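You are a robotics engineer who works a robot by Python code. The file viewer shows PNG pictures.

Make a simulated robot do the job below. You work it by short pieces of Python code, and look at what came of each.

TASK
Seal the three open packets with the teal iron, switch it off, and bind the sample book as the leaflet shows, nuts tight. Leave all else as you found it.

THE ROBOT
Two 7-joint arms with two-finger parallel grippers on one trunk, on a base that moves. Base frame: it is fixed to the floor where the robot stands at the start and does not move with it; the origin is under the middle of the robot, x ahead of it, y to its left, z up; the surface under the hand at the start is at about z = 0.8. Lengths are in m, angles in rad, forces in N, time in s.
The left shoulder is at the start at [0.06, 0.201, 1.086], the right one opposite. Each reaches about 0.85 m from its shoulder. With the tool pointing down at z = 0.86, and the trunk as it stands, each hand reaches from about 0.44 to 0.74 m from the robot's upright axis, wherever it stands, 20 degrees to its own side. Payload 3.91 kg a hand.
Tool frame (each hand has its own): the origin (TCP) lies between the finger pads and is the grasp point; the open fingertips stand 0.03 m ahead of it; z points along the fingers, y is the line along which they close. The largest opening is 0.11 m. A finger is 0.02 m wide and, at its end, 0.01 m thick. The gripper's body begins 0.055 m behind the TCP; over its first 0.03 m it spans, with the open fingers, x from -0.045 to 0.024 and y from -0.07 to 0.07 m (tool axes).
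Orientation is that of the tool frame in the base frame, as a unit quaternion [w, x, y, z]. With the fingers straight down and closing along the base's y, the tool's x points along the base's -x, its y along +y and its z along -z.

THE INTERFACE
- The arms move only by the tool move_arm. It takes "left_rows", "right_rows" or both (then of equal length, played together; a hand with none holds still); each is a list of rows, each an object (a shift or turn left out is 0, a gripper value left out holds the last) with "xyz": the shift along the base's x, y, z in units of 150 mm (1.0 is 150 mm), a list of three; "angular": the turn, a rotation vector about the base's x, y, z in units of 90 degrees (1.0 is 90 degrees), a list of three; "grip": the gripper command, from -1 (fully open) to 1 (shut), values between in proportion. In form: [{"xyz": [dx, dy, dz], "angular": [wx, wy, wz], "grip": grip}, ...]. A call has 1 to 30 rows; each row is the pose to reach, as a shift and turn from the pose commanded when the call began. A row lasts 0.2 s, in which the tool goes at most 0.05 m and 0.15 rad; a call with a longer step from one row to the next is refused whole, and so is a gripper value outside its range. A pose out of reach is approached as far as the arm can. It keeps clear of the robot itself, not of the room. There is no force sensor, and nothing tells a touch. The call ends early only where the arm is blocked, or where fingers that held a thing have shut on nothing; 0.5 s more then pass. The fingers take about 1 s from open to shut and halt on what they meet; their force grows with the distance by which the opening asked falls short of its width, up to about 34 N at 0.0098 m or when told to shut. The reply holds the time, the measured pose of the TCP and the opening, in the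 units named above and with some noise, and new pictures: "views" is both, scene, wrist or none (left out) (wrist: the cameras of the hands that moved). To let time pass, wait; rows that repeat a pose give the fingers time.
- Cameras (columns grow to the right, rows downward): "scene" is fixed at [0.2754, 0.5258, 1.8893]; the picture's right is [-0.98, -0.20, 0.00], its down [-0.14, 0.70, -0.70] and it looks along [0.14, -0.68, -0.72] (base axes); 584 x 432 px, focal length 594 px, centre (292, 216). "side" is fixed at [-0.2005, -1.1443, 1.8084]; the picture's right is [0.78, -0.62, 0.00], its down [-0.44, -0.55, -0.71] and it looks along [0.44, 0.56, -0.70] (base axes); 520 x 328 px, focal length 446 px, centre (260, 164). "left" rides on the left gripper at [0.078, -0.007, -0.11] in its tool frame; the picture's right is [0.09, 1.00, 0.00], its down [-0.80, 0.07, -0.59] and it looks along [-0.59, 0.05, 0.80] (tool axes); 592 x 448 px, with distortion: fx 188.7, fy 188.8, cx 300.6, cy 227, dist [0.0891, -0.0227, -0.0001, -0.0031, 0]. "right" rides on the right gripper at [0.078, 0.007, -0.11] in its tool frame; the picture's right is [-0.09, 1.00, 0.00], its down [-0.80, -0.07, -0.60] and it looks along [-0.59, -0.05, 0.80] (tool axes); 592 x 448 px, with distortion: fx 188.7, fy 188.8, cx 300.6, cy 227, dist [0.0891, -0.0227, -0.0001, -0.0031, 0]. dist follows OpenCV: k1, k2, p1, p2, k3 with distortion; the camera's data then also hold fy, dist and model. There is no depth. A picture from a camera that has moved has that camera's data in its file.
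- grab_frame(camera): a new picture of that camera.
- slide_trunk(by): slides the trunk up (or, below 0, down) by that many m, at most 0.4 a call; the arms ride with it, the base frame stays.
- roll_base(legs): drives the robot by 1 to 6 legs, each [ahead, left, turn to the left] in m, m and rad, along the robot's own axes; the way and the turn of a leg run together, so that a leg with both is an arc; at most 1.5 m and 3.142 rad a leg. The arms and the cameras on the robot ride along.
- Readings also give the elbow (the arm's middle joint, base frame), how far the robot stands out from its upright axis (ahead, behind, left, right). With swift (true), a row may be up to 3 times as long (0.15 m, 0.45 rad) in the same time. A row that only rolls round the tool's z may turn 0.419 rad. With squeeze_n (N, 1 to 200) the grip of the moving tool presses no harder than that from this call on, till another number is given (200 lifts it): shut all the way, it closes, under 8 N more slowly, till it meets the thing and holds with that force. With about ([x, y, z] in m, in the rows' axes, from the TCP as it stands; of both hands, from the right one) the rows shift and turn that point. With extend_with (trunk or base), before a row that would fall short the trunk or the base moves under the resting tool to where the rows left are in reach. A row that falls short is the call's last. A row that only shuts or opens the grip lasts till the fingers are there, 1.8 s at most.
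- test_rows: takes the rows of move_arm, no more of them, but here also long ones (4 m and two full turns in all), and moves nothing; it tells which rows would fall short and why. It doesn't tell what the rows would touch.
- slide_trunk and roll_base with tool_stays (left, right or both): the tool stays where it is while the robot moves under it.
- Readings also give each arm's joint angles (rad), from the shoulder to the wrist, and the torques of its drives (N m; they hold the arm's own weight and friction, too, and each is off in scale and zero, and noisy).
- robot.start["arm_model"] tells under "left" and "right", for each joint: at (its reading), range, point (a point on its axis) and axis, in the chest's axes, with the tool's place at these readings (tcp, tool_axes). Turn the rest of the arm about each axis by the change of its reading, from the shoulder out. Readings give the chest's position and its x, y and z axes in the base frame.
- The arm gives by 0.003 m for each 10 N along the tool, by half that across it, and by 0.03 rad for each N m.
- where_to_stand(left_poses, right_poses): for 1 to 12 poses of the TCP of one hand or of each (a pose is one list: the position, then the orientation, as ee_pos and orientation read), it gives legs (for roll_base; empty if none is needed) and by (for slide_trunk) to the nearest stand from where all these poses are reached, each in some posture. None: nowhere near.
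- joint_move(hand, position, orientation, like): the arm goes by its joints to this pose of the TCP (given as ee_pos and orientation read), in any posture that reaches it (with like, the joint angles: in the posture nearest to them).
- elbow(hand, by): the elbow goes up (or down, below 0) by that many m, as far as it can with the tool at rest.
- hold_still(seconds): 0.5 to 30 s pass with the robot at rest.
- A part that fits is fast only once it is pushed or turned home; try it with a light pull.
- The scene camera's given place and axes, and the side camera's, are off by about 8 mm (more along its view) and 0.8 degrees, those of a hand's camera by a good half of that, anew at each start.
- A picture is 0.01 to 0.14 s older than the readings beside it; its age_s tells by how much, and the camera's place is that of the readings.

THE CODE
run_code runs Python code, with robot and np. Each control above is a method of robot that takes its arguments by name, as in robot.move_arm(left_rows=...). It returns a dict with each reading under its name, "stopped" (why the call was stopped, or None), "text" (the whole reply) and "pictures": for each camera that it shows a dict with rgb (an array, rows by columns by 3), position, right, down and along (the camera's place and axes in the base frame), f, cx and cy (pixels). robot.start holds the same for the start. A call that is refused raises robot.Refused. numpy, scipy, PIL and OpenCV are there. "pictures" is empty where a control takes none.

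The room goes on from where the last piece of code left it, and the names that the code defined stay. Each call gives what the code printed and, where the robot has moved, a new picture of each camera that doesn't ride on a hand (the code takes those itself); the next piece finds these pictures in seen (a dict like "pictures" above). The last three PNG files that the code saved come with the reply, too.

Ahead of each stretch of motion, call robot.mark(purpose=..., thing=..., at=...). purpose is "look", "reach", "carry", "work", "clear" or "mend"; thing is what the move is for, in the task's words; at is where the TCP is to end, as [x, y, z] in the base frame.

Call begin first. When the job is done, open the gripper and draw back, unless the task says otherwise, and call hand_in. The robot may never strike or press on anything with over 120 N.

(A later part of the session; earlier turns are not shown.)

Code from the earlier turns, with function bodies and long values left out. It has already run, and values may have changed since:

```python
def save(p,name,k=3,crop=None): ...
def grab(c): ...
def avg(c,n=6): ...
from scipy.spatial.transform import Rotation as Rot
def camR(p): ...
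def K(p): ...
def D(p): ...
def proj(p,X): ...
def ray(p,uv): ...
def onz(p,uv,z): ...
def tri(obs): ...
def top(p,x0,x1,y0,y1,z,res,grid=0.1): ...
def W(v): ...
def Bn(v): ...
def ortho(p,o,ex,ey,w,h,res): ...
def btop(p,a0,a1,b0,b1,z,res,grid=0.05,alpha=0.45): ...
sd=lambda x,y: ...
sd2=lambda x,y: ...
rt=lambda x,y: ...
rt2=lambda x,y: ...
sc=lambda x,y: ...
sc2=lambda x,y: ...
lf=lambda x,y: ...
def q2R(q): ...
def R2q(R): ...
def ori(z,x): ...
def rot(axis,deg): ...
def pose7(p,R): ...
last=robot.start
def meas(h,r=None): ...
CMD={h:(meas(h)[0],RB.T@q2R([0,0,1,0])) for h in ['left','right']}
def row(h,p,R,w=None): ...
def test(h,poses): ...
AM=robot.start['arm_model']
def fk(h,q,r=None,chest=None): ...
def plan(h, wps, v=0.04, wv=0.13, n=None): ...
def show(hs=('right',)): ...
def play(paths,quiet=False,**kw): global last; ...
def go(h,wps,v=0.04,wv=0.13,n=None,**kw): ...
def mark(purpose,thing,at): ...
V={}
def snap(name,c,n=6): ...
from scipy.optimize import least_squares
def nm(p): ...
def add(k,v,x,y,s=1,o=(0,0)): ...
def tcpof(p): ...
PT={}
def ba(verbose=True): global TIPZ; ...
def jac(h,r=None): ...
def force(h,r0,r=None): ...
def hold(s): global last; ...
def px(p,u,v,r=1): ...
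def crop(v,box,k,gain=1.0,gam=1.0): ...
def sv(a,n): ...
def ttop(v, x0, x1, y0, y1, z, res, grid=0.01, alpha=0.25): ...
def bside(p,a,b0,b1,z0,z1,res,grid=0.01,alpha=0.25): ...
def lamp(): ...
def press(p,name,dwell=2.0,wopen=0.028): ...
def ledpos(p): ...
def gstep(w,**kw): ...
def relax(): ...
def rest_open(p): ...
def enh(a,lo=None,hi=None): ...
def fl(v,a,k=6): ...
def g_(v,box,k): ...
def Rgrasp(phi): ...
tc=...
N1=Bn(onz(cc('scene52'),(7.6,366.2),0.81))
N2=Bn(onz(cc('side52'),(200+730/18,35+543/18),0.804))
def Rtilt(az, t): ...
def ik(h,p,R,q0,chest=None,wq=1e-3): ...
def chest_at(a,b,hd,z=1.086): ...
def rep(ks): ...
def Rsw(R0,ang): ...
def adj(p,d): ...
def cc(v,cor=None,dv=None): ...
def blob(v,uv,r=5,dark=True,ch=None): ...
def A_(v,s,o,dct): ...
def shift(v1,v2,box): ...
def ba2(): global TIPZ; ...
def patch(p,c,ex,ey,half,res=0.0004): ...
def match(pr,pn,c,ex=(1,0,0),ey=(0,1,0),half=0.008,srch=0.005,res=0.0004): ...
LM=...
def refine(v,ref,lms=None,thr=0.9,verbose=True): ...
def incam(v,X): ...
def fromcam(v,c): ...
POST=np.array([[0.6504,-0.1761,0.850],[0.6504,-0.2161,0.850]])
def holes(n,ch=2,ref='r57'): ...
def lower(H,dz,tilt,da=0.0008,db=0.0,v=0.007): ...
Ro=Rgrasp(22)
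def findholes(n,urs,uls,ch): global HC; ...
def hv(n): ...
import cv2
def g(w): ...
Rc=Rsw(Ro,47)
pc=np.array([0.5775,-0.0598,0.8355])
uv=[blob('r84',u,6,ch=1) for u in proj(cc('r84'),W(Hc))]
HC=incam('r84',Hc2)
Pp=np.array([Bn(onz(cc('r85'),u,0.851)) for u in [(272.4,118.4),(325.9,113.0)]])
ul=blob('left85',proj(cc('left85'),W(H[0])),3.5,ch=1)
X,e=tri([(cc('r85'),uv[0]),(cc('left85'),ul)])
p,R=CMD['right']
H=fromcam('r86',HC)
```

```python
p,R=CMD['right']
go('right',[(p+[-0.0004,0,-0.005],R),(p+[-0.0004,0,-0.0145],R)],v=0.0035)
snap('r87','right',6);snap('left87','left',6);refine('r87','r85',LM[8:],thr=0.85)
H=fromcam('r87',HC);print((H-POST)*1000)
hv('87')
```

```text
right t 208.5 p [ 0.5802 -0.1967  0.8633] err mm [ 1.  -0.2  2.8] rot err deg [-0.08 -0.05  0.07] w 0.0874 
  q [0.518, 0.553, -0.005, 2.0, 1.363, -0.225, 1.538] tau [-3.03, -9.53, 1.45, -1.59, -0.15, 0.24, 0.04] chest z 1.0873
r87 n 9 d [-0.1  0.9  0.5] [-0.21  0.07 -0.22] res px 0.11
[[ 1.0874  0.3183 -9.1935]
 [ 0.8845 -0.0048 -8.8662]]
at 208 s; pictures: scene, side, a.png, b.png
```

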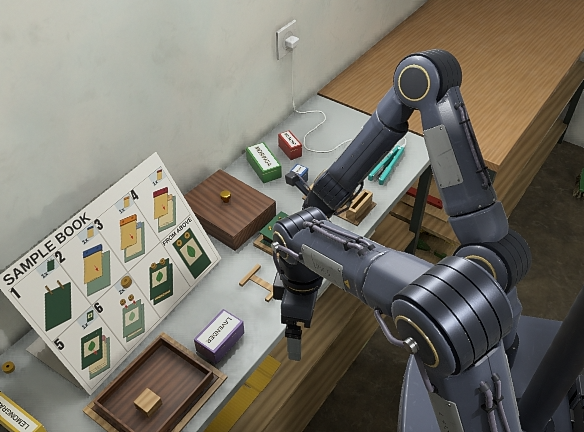

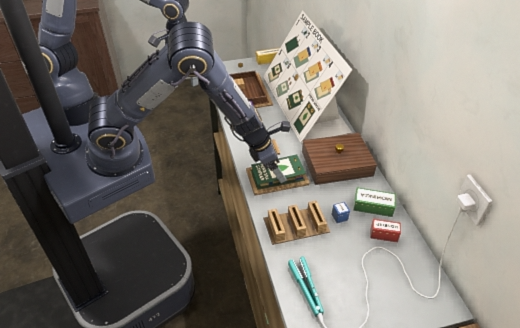

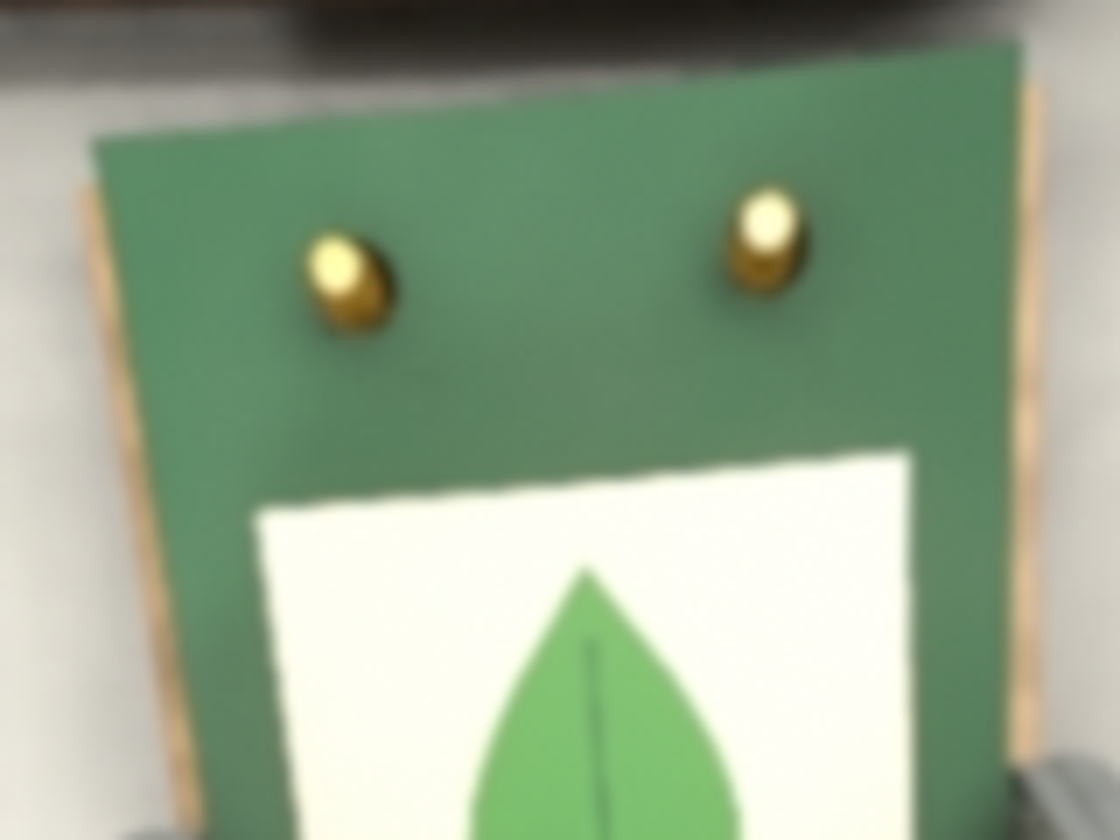

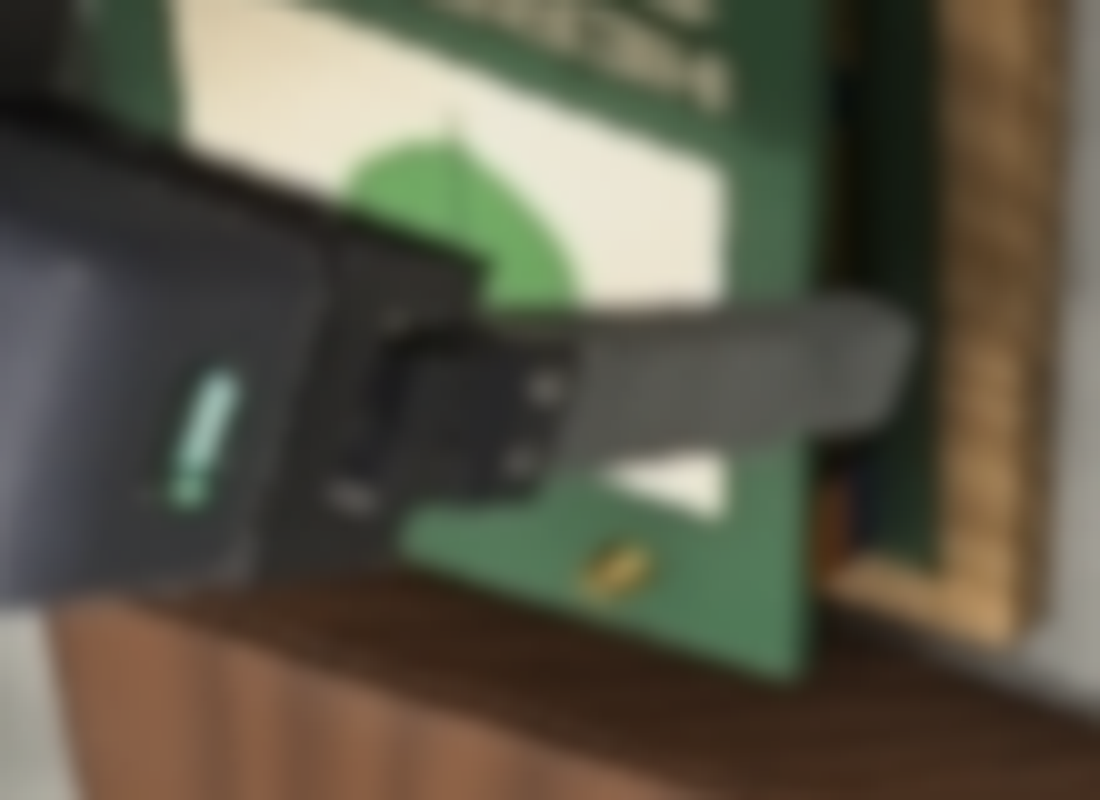

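```python
p,R=CMD['right']
mark('clear','front cover',p+[0,0,0.05])
play({'right':[(p,R,0.105)]},squeeze_n=200)
snap('r88','right',8);snap('left88','left',8);snap('scene88','scene',10);snap('side88','side',10);refine('r88','r85',LM[8:],thr=0.85);refine('left88','left57',LM[8:])
hv('88');save(V['r88'],'c.png',2)
```

```text
right t 209.8 p [ 0.5803 -0.1979  0.8598] err mm [ 1.1 -1.4 -0.7] rot err deg [-0.08  0.07 -0.05] w 0.1054 
  q [0.524, 0.56, -0.002, 2.0, 1.34, -0.225, 1.557] tau [-2.94, -13.31, 1.9, -2.6, -0.19, -0.02, 0.12] chest z 1.0872
r88 n 8 d [-0.7 -0.1 -0.5] [-0.06  0.05 -0.27] res px 0.1
left88 n 4 d [ 0.  -0.   0.2] [ 0.   -0.02 -0.02] res px 0.22
at 210 s; pictures: scene, side, a.png, b.png, c.png
```

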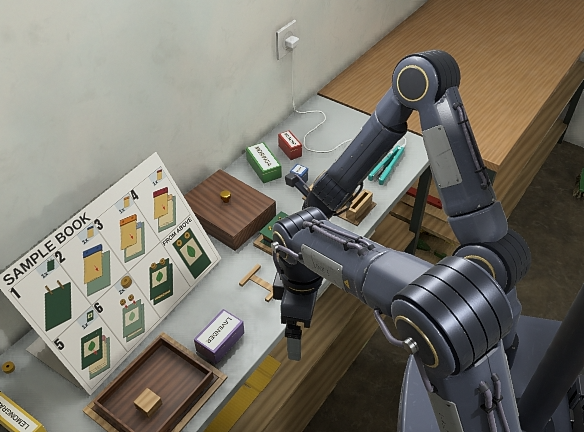

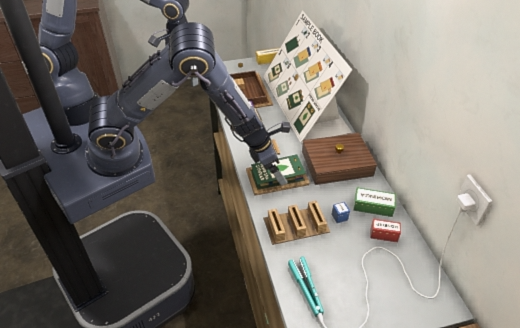

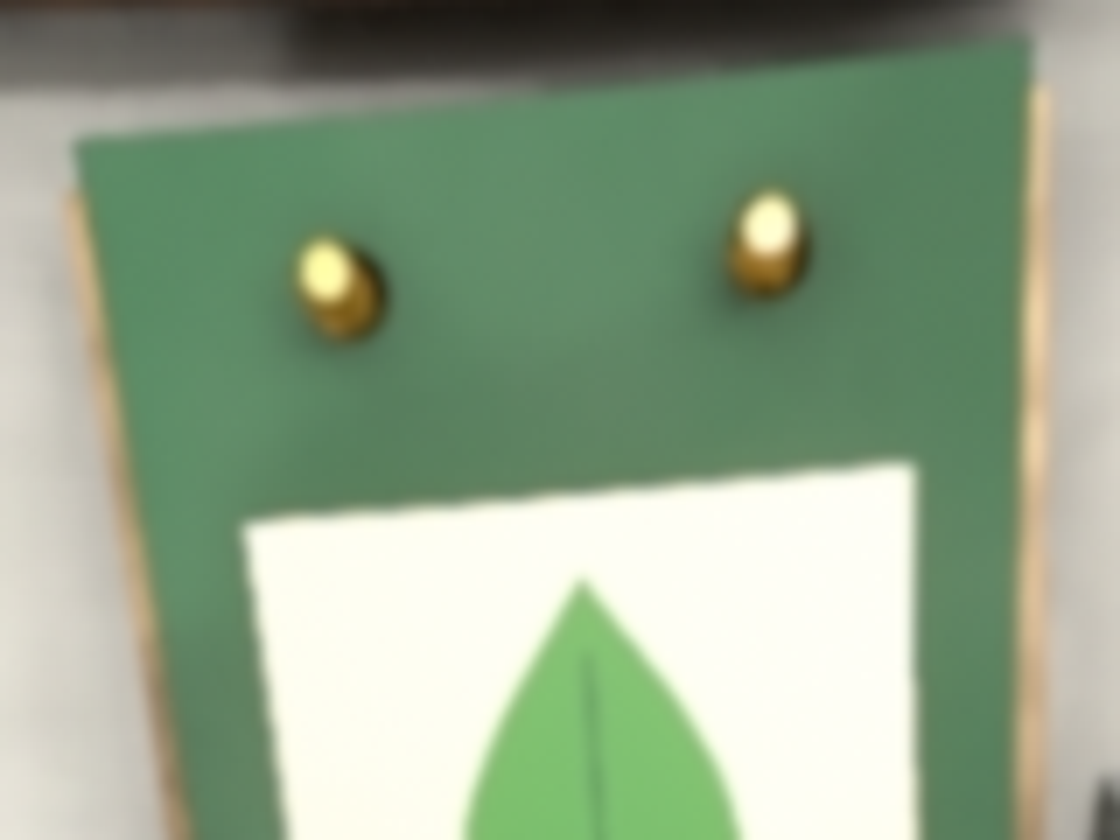

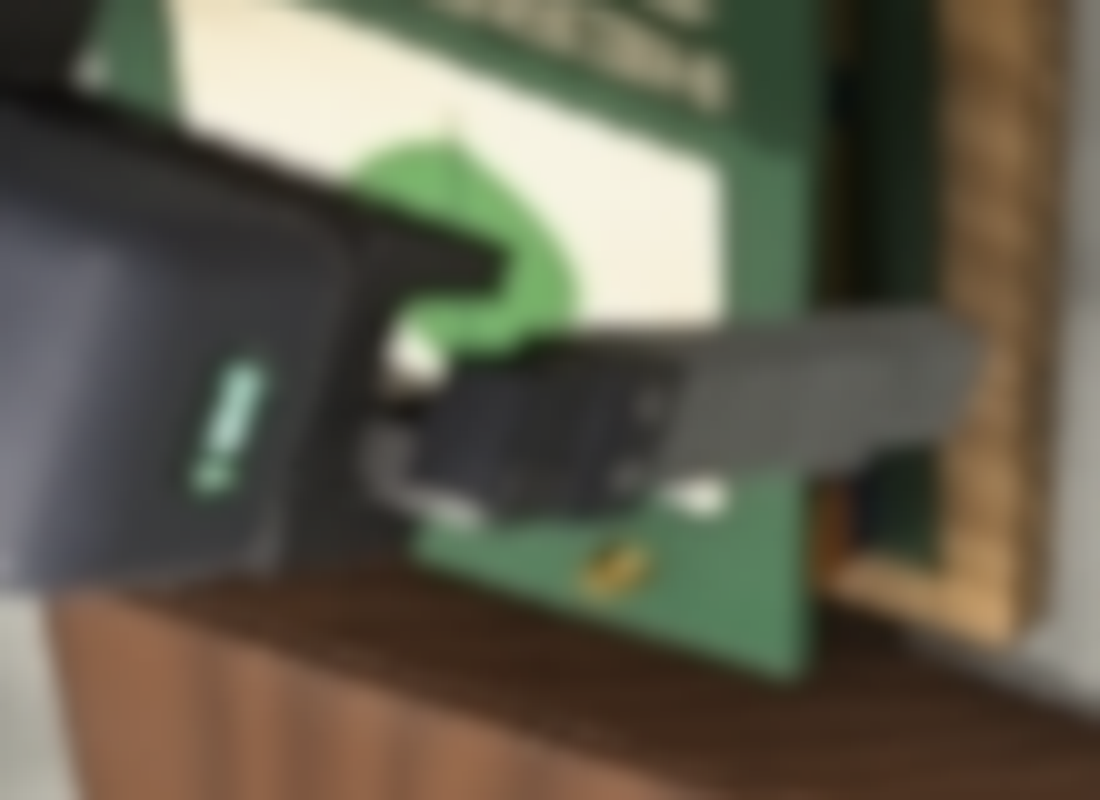

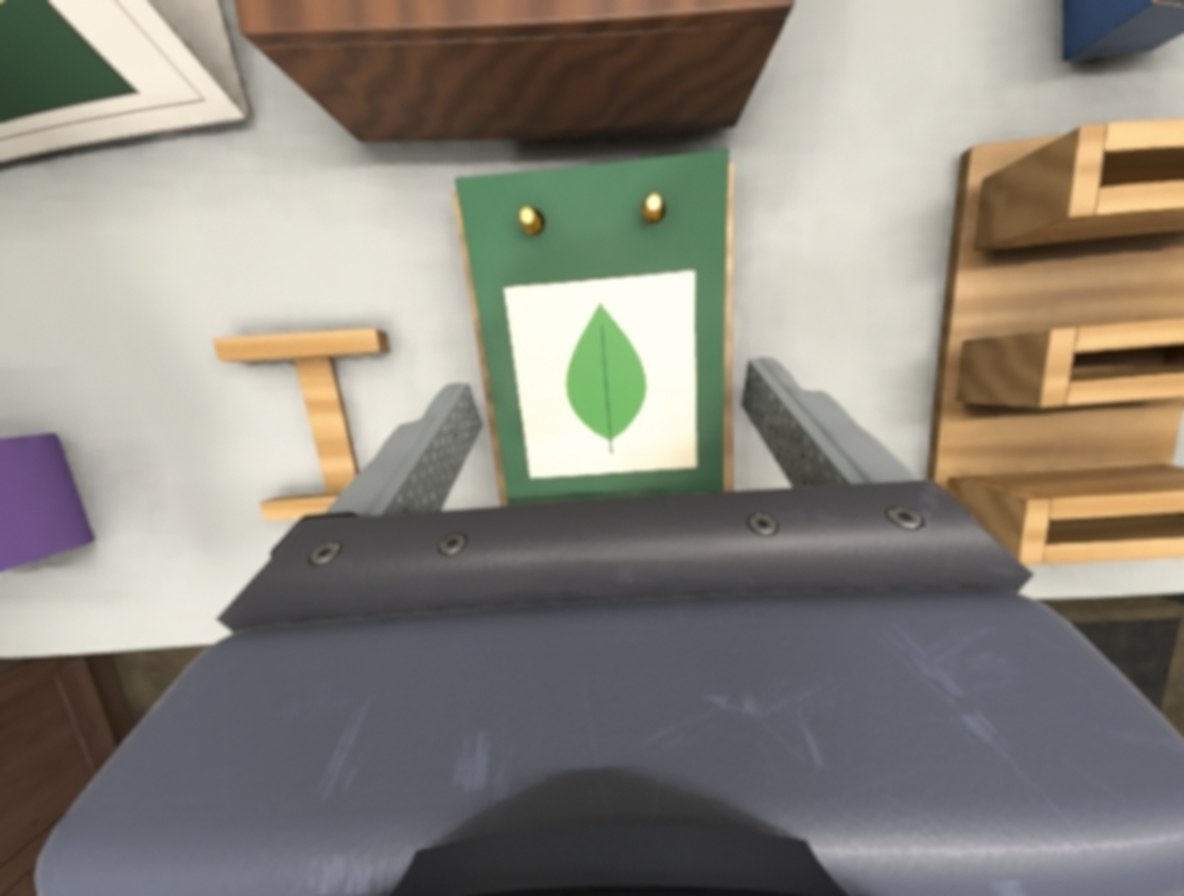

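```python
X0=np.array([PT['cov f+'],PT['cov f-'],PT['lab f+'],PT['lab f-'],PT['lab n+'],PT['lab n-']]);X0[:,2]=0.814
U0=np.array([(456,178),(728,149),(504,287),(696,270),(529,478),(696,467)])/2
def _f(x): 
    c_=np.array([0.65,-0.0603,0.814]);return (proj(cc('r88'),W((X0-c_)@Rot.from_rotvec(x[3:]).as_matrix().T+x[:3]))-U0).ravel()
s_=least_squares(_f,[0.65,-0.196,0.84,0,0,0]);print(s_.x[:3],np.degrees(s_.x[3:]),np.abs(s_.fun).max())
# post tops
for obs in ([('r83',(497.5,75.4)),('r84',(541.8,50.5)),('r88',(219+324/7,72+272/7)),('r86',(255+188/13,95+287/13))],[('r83',(572.3,68.3)),('r88',(217+770/7,72+225/7)),('r86',(255+915/13,95+212/13))]):
    obs=[(v_,blob(v_,u_,4,dark=False,ch=1)) for v_,u_ in obs]
    X,e=tri([(cc(v_),u_) for v_,u_ in obs]);print(Bn(X),e)
print(N1,N2)
sv(crop('scene88',(0,270,160,432),7),'a.png');sv(crop('side88',(195,5,365,125),7),'b.png')
print(last['text'])
```

```text
[ 0.6507 -0.1958  0.8457] [-1.199  -4.1165 -0.638 ] 0.922767917238076
[ 0.6501 -0.1749  0.8526] [array([1.2, 0.4]), array([-1.4, -0.6]), array([-0.2,  0.3]), array([ 0.2, -0.2])]
[ 0.6503 -0.215   0.8523] [array([-0.2,  0.7]), array([-0.3, -0.2]), array([ 0.2, -0.4])]
[0.875  0.4168 0.81  ] [0.6212 0.4659 0.804 ]
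time: 209.8
left_ee_pos: [0.3749, -0.0526, 1.0502]
left_orientation: [-0.002, 0.001, 1.0, 0.001]
left_gripper_width: 0.11
left_joint angles: [-0.888, 0.593, -0.175, 1.7, -0.182, 1.093, 0.833]
left_joint torques: [-3.78, -9.82, 1.22, -5.01, -0.02, -0.04, 0.01]
left_elbow: [0.1776, 0.1572, 1.4004]
right_ee_pos: [0.4482, -0.4184, 0.8598]
right_orientation: [0.046, 0.955, -0.205, 0.211]
right_gripper_width: 0.1054
right_joint angles: [0.524, 0.56, -0.002, 2.0, 1.34, -0.225, 1.557]
right_joint torques: [-2.94, -13.31, 1.9, -2.6, -0.19, -0.02, 0.12]
right_elbow: [0.2164, -0.3843, 1.323]
right joints allow a turn about the tool's z of: [1.571, -6.283]
trunk travel left (down, up): [-0.53, 0.06]
robot x, y, heading: [-0.0027, -0.0019, -0.002]
stands out: [0.494, 0.287, 0.292, 0.484]
chest position: [0.0072, -0.0059, 1.0872]
chest axes: [[1.0, 0.0, -0.0066], [0.0, 1.0, 0.0062], [0.0066, -0.0062, 1.0]]
at 210 s; pictures: a.png, b.png
```

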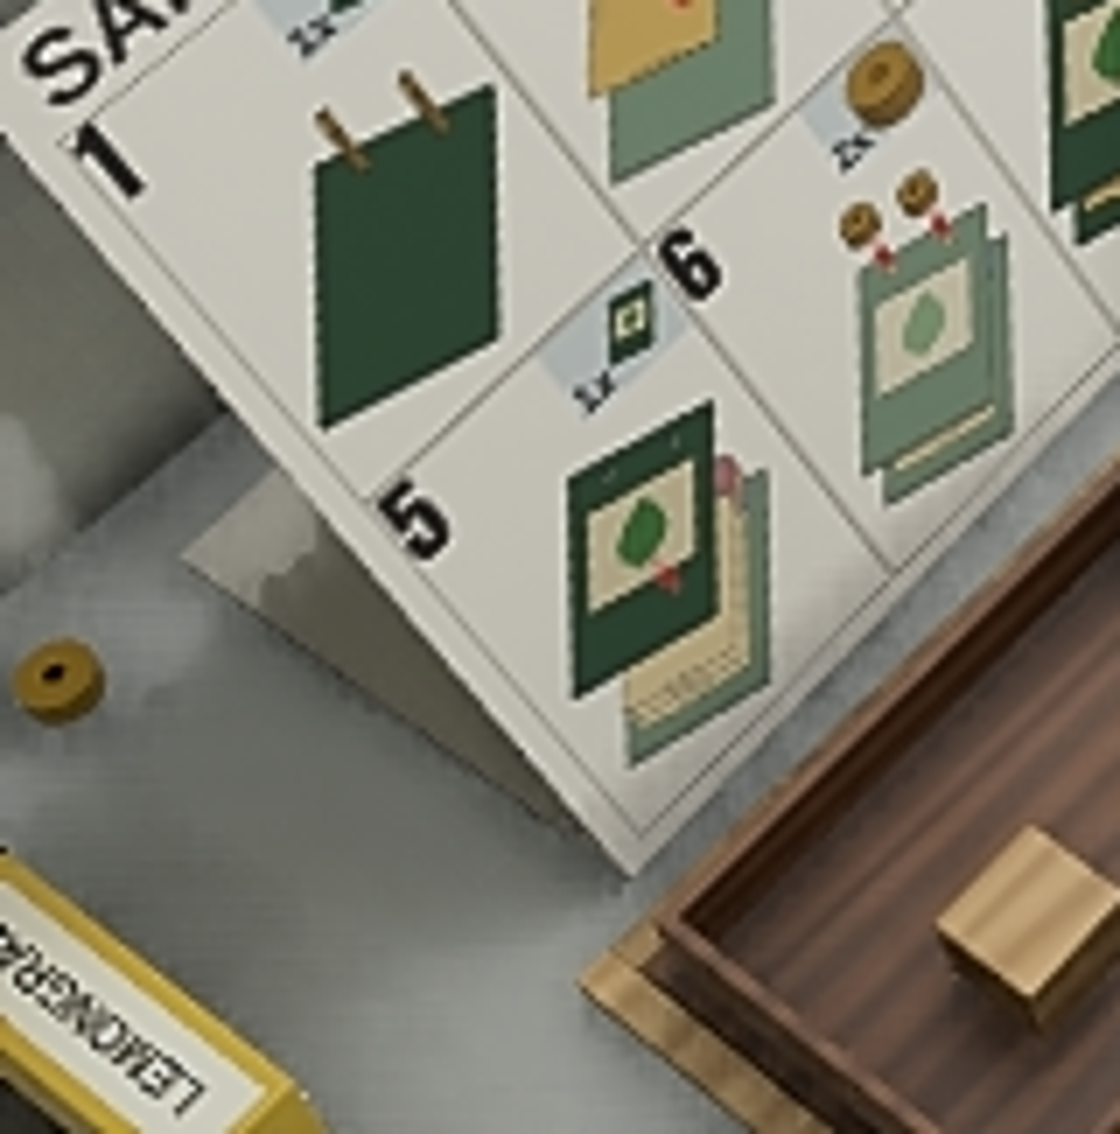

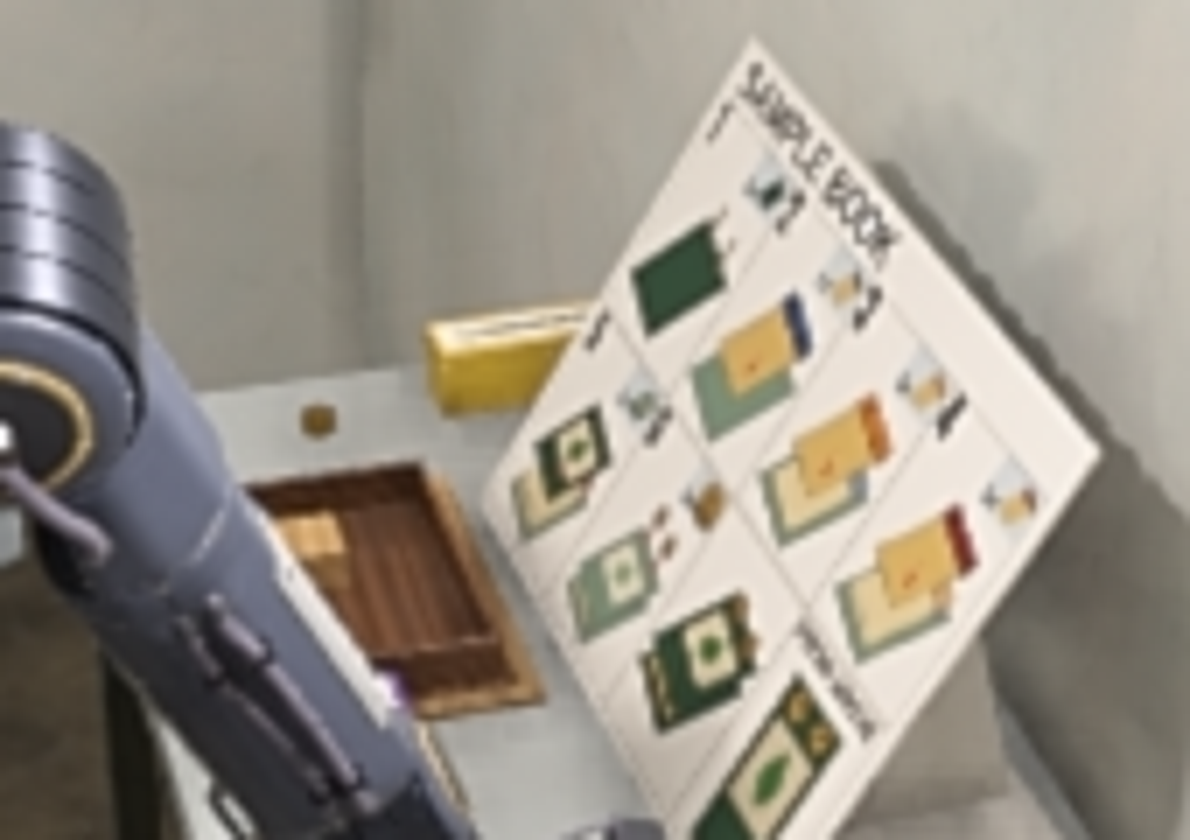

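```python
def boxpts(lo,hi,st=0.005):
    ax=[np.linspace(l,h,max(2,int(round((h-l)/st))+1)) for l,h in zip(lo,hi)];G_=np.stack(np.meshgrid(*ax,indexing='ij'),-1).reshape(-1,3)
    k_=sum((np.isclose(G_[:,i],lo[i])|np.isclose(G_[:,i],hi[i])).astype(int) for i in range(3));return G_[k_>=2]
def ring(r,z,n=40): t_=np.linspace(0,2*np.pi,n,endpoint=False);return np.stack([r*np.cos(t_),r*np.sin(t_),0*t_+z],1)
def handpts(w,h='left'):
    s=-1 if h=='left' else 1
    al=np.array([-0.59,0,0.8]);dn=np.array([-0.8,0,-0.59]);Cm=np.stack([[0,1,0],dn,al])
    L_=[boxpts((-0.01,w/2,-0.055),(0.01,w/2+0.012,0.03)),boxpts((-0.01,-w/2-0.012,-0.055),(0.01,-w/2,0.03)),boxpts((-0.045,-0.06,-0.10),(0.024,0.06,-0.055)),
        boxpts((-0.021,-0.021,-0.025),(0.021,0.021,0.002))@Cm+[0.078,s*0.007,-0.11]]+[ring(0.042,z_) for z_ in(-0.115,-0.135,-0.16)]+[ring(0.05,z_) for z_ in (-0.185,-0.205,-0.225)]
    return np.vstack(L_)
def overlay(v,h,k,rad,file):
    st=V[v]['state'];t_,R_=meas(h,st);U_=proj(cc(v),W(handpts(st[h+'_gripper_width'],h)@R_.T+t_));c_=proj(cc(v),W(t_-0.1*R_[:,2])).astype(int)
    x0,y0=max(0,c_[0]-rad),max(0,c_[1]-rad);im=np.ascontiguousarray(crop(v,(x0,y0,x0+2*rad,y0+2*rad),k))
    for u_ in U_: cv2.circle(im,(int((u_[0]-x0)*k),int((u_[1]-y0)*k)),1,(255,60,60),-1)
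    sv(im,file)
overlay('scene88','left',6,90,'a.png');overlay('sdA','right',10,50,'b.png');overlay('side70','right',10,50,'c.png')
print(np.round(AM['left']['range'],2))
```

```text
[[-2.25  2.25]
 [-1.47  2.06]
 [-2.57  2.57]
 [ 0.03  2.65]
 [-2.86  2.86]
 [-2.01  2.01]
 [-3.    3.  ]]
at 210 s; pictures: a.png, b.png, c.png
```

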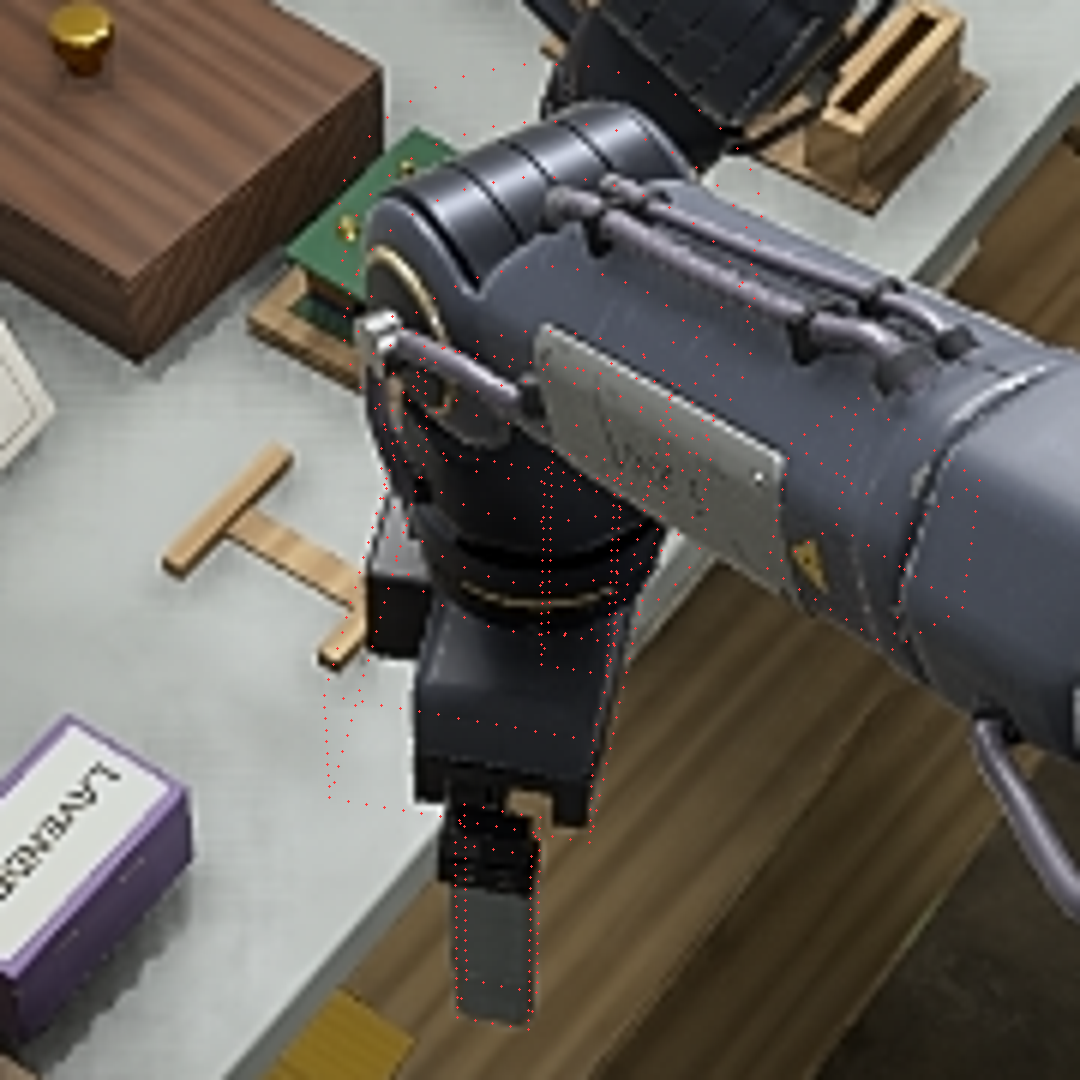

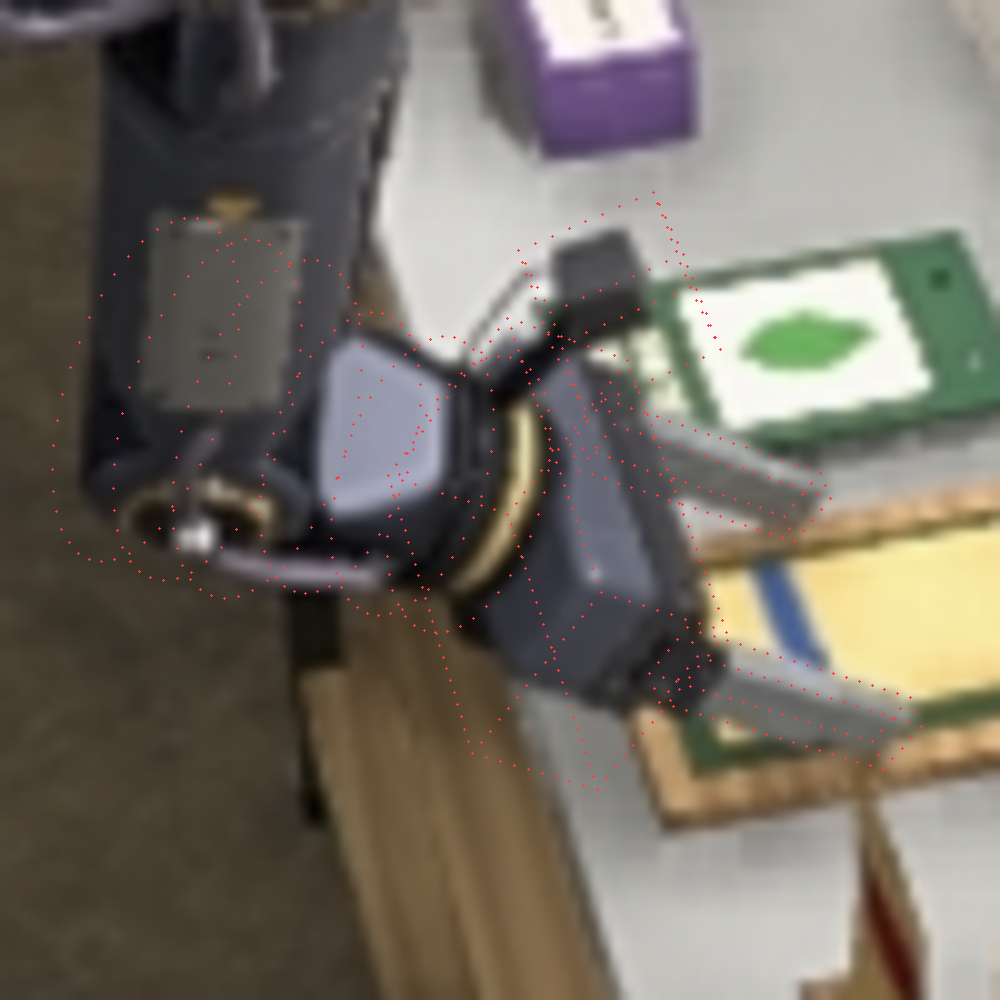

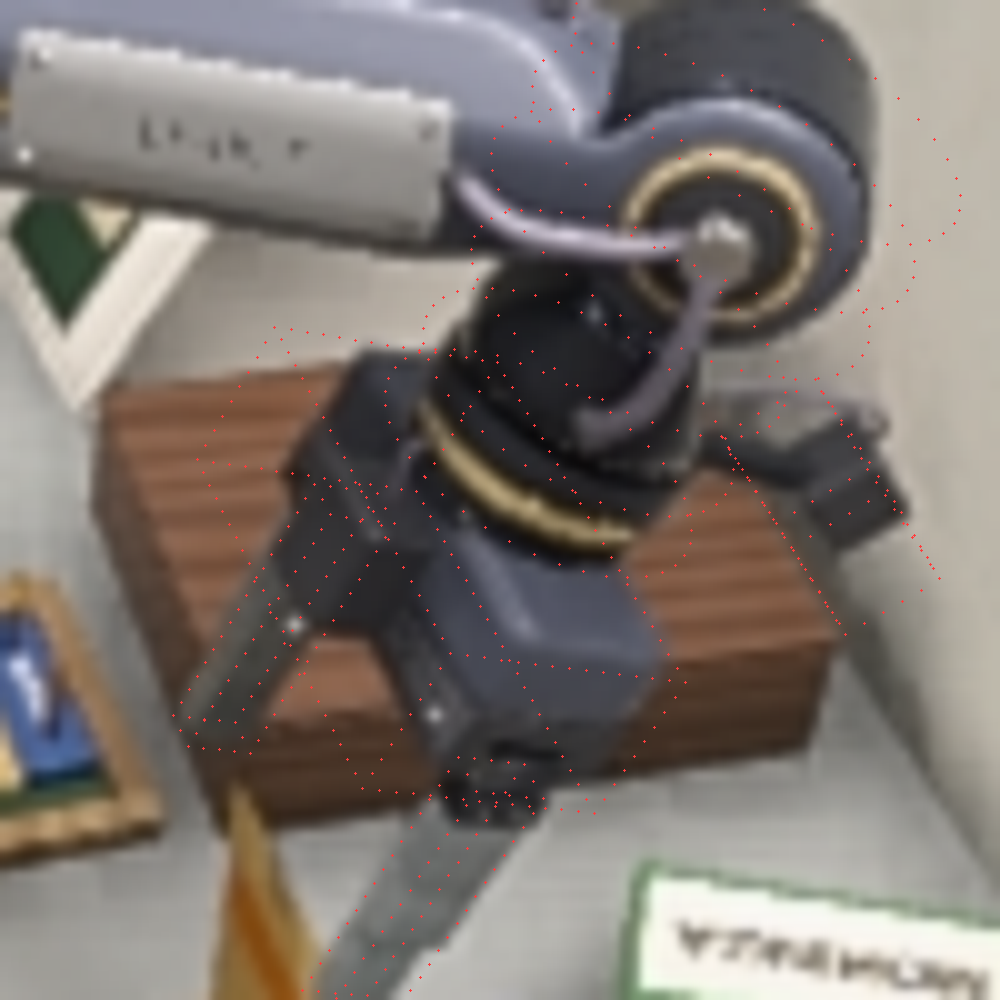

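```python
rows_=[]
for z_ in (0.18,0.24,0.30):
    rows_.append(np.hstack([btop(cc(v_),-0.4,0.7,-0.5,0.6,z_,0.0028,0.1,0.3) for v_ in ('side70','left88')]))
sv(np.vstack(rows_),'a.png')
sv(np.hstack([btop(cc(v_),-0.6,0.9,-0.7,0.9,0.0,0.003,0.1,0.3) for v_ in ('side70','left88')]),'b.png')
```

```text
at 210 s; pictures: a.png, b.png
```

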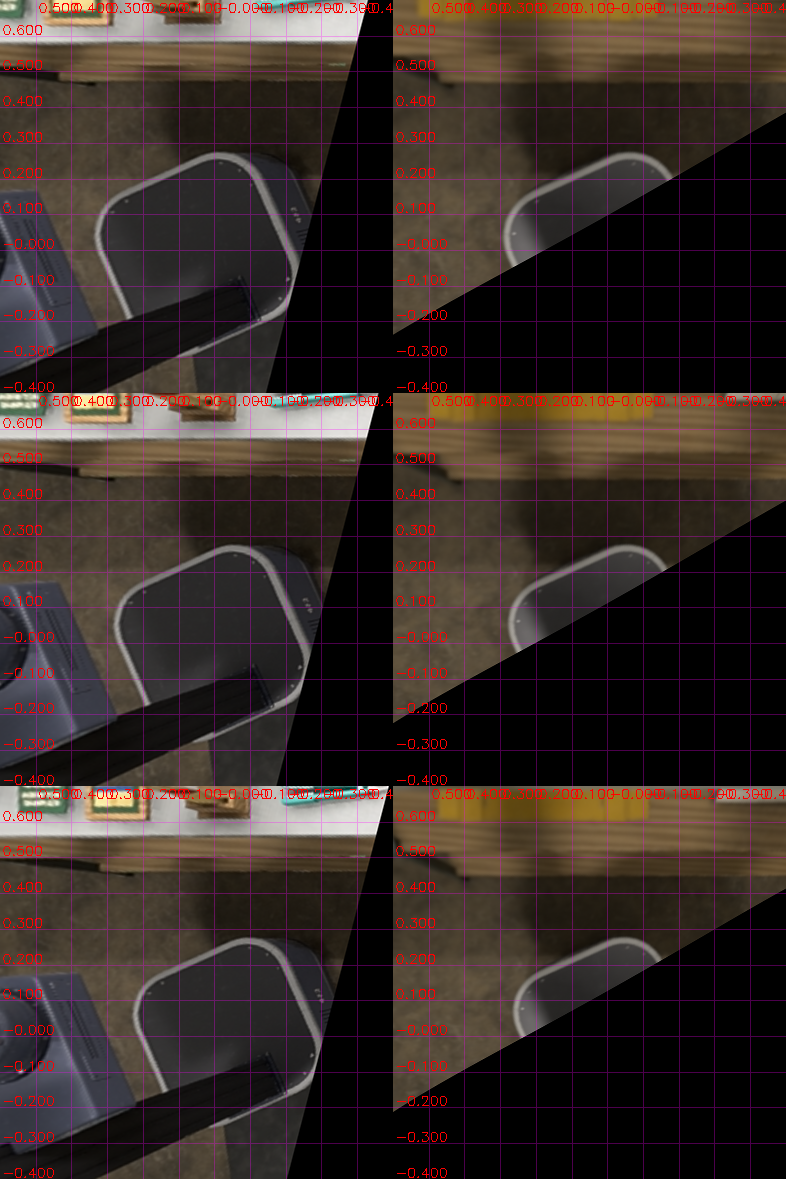

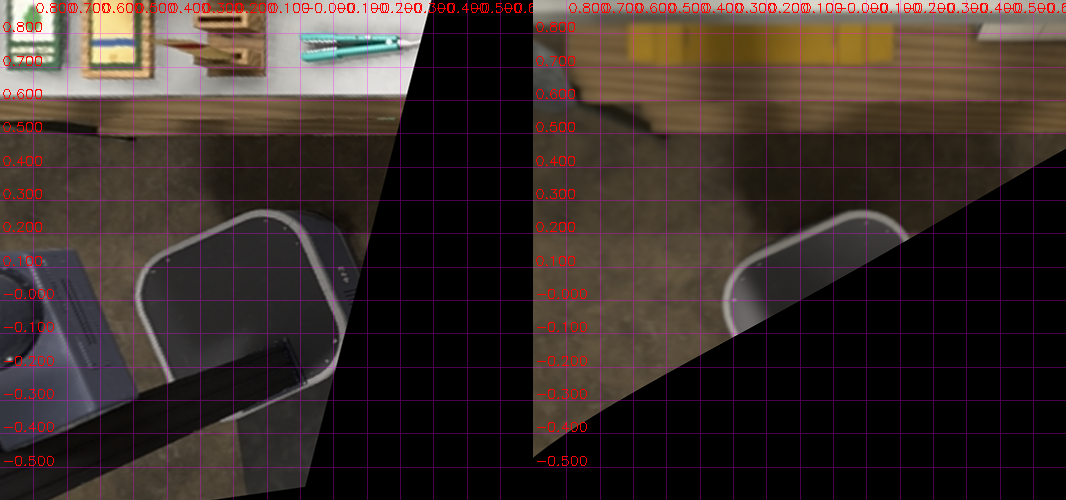

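```python
ST=(0.11,0.075,-45);ch_=chest_at(*ST)
def handpts(w,h='left'):
    s=-1 if h=='left' else 1
    al=np.array([-0.59,0,0.8]);dn=np.array([-0.8,0,-0.59]);Cm=np.stack([[0,1,0],dn,al])
    L_=[boxpts((-0.01,w/2,-0.055),(0.01,w/2+0.013,0.03)),boxpts((-0.01,-w/2-0.013,-0.055),(0.01,-w/2,0.03)),boxpts((-0.024,-0.064,-0.10),(0.024,0.064,-0.055)),boxpts((-0.046,-0.025,-0.10),(-0.02,0.025,-0.055)),
        boxpts((-0.018,-0.018,-0.028),(0.018,0.018,0.002))@Cm+[0.078,s*0.007,-0.11]]+[ring(0.04,z_) for z_ in(-0.115,-0.135,-0.16)]+[ring(0.05,z_) for z_ in (-0.185,-0.205,-0.225)]
    return np.vstack(L_)
Lbl=np.array([0.6899,0.362,0.805]);Lbr=np.array(PT['leaf br']);Lup=np.array(PT['leaf tr'])-Lbr;Lu=Lbr-Lbl
def dleaf(X):
    s_=np.clip((X-Lbl)@Lu/(Lu@Lu),0,1);t_=np.clip((X-Lbl)@Lup/(Lup@Lup),0,1);return np.linalg.norm(X-(Lbl+s_[:,None]*Lu+t_[:,None]*Lup),axis=1)
def dbox(X,lo,hi): return np.linalg.norm(np.maximum(0,np.maximum(np.array(lo)-X,X-np.array(hi))),axis=1)
WALL=0.918;TIN=[(0.68,0.455,0.8),(0.835,0.505,0.865)]
def clear(p,R,w=0.045):
    X=handpts(w)@R.T+p;return np.round([WALL-X[:,0].max(),dleaf(X).min(),dbox(X,*TIN).min()],3)
qL=np.array(last['left_joint angles']);qR=np.array(last['right_joint angles'])
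for az,t_ in [(150,20),(150,15),(155,15),(160,15),(160,12),(155,18)]:
    R_=Rtilt(az,t_);p_=tc([0.875,0.417,0.808],R_);q_,e_=ik('left',p_,R_,np.array([1.2,0.9,0,0.9,0,1.0,0]),ch_)
    J=fk('left',q_,chest=ch_)[2];fa=J[3]+np.linspace(0,1,20)[:,None]*(J[5]-J[3])
    print(az,t_,[clear(p_-s*R_[:,2]+[0,s*0.1,0],R_).tolist() for s in (0,0.05,0.1,0.15)],np.round(q_,2),round(e_,4),'forearm',round(dleaf(fa).min()-0.045,3))
for az in (-60,0,90,135,180,270):
    R_=Rtilt(az,0);q_,e_=ik('left',POST[1]+[0,0,0.025],R_,np.array([0,0.8,0,1.2,0,1.0,0]),ch_);print(az,np.round(q_,2),round(e_,4))
pI=np.array([0.54,0.45,0.95]);RI=Rtilt(170,10)
print(ik('left',pI,RI,qL),ik('left',pI,RI,np.array([1.6,0.4,0,2,0,0.8,0]),ch_))
pV=np.array([0.475,-0.2,0.88]);RV=Rsw(Ro,87)
print(ik('right',pV,RV,qR),ik('right',pV,RV,qR,ch_))
```

```text
150 20 [[0.015, 0.036, 0.012], [0.03, 0.023, 0.023], [0.045, 0.025, 0.033], [0.06, 0.044, 0.077]] [ 1.43  0.92  0.34  0.9  -0.09  0.83 -1.04] 0.0 forearm 0.042
150 15 [[0.009, 0.027, 0.018], [0.02, 0.024, 0.028], [0.031, 0.019, 0.039], [0.043, 0.029, 0.082]] [ 1.36  0.93  0.25  0.83 -0.12  0.91 -0.99] 0.0 forearm 0.03
155 15 [[0.011, 0.023, 0.017], [0.023, 0.021, 0.026], [0.035, 0.014, 0.038], [0.046, 0.022, 0.082]] [ 1.35  0.92  0.23  0.86 -0.12  0.87 -0.89] 0.0 forearm 0.026
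160 15 [[0.012, 0.018, 0.017], [0.025, 0.017, 0.023], [0.037, 0.01, 0.036], [0.049, 0.016, 0.081]] [ 1.33  0.91  0.21  0.89 -0.12  0.84 -0.8 ] 0.0 forearm 0.022
160 12 [[0.008, 0.015, 0.02], [0.018, 0.016, 0.026], [0.028, 0.008, 0.04], [0.037, 0.011, 0.084]] [ 1.3   0.93  0.17  0.84 -0.13  0.91 -0.77] 0.0 forearm 0.015
155 18 [[0.015, 0.027, 0.014], [0.029, 0.021, 0.022], [0.043, 0.018, 0.034], [0.057, 0.031, 0.079]] [ 1.39  0.91  0.28  0.91 -0.11  0.82 -0.92] 0.0 forearm 0.033
-60 [-0.47  1.18 -0.83  1.26  0.49  0.96  2.64] 0.0
0 [ 0.09  1.02  0.23  1.26 -0.66  1.02 -1.92] 0.0
90 [-0.07  1.   -0.05  1.26 -0.39  0.94 -0.5 ] 0.0
135 [-0.17  1.02 -0.22  1.26 -0.21  0.92  0.18] 0.0
180 [-0.27  1.04 -0.4   1.26 -0.01  0.91  0.84] 0.0
270 [-0.43  1.14 -0.74  1.26  0.38  0.94  2.18] 0.0
(array([-0.0401,  1.05  , -0.0327,  0.8616, -0.2514,  1.101 , -0.4967]), np.float64(1.35688294709401e-05)) (array([ 1.8094,  0.0976,  0.0718,  1.984 ,  0.3343,  0.658 , -1.3777]), np.float64(1.6069879685789034e-05))
(array([ 1.1554,  0.8781,  0.3206,  2.5282, -0.3136, -1.4357,  2.4924]), np.float64(1.831295568350045e-05)) (array([ 0.3975,  1.3781,  0.7346,  2.1341, -0.0514, -0.8527,  1.8225]), np.float64(1.3073540151934748e-05))
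at 210 s; pictures: none, as the robot has not moved
```

```python
p,R=CMD['right']
CMD['left']=(Bn([0.375,-0.0526,1.0502]),CMD['left'][1])
wr=[(p+[-0.01,0,0.03],Rsw(Ro,52),0.105),(pV,RV,0.105)];wl=[(pI,RI,0.06)]
test('right',[w[:2] for w in wr]);test('left',[w[:2] for w in wl])
mark('reach','brass nut',[0.867,0.421,0.832])
play({'right':plan('right',wr,n=11),'left':plan('left',wl,n=11)})
snap('l1','left',8);snap('r89','right',8);snap('scene89','scene',6);snap('side89','side',6)
refine('r89','r57',LM[8:],thr=0.85)
save(V['l1'],'a.png',2);save(V['r89'],'b.png',2)
```

```text
every row is in reach
every row is in reach
right t 213.2 p [ 0.4776 -0.2006  0.8803] err mm [ 2.6 -0.6  0.3] rot err deg [ 0.19  0.2  -0.03] w 0.1054 
  q [1.25, 0.904, 0.408, 2.552, -0.326, -1.435, 2.41] tau [-1.64, -11.97, 2.34, 2.75, -0.66, -0.69, 0.07] chest z 1.0865
left t 213.2 p [0.5387 0.448  0.9526] err mm [-1.3 -2.   2.6] rot err deg [-0.06  0.03  0.09] w 0.0604 
  q [-0.031, 1.011, -0.03, 0.918, -0.253, 1.075, -0.496] tau [-6.88, -18.55, 1.97, -5.17, 0.03, -0.26, 0.05] chest z 1.0865
r89 n 8 d [ 0.4 -1.   1.1] [0.06 0.08 0.1 ] res px 0.15
at 213 s; pictures: scene, side, a.png, b.png
```

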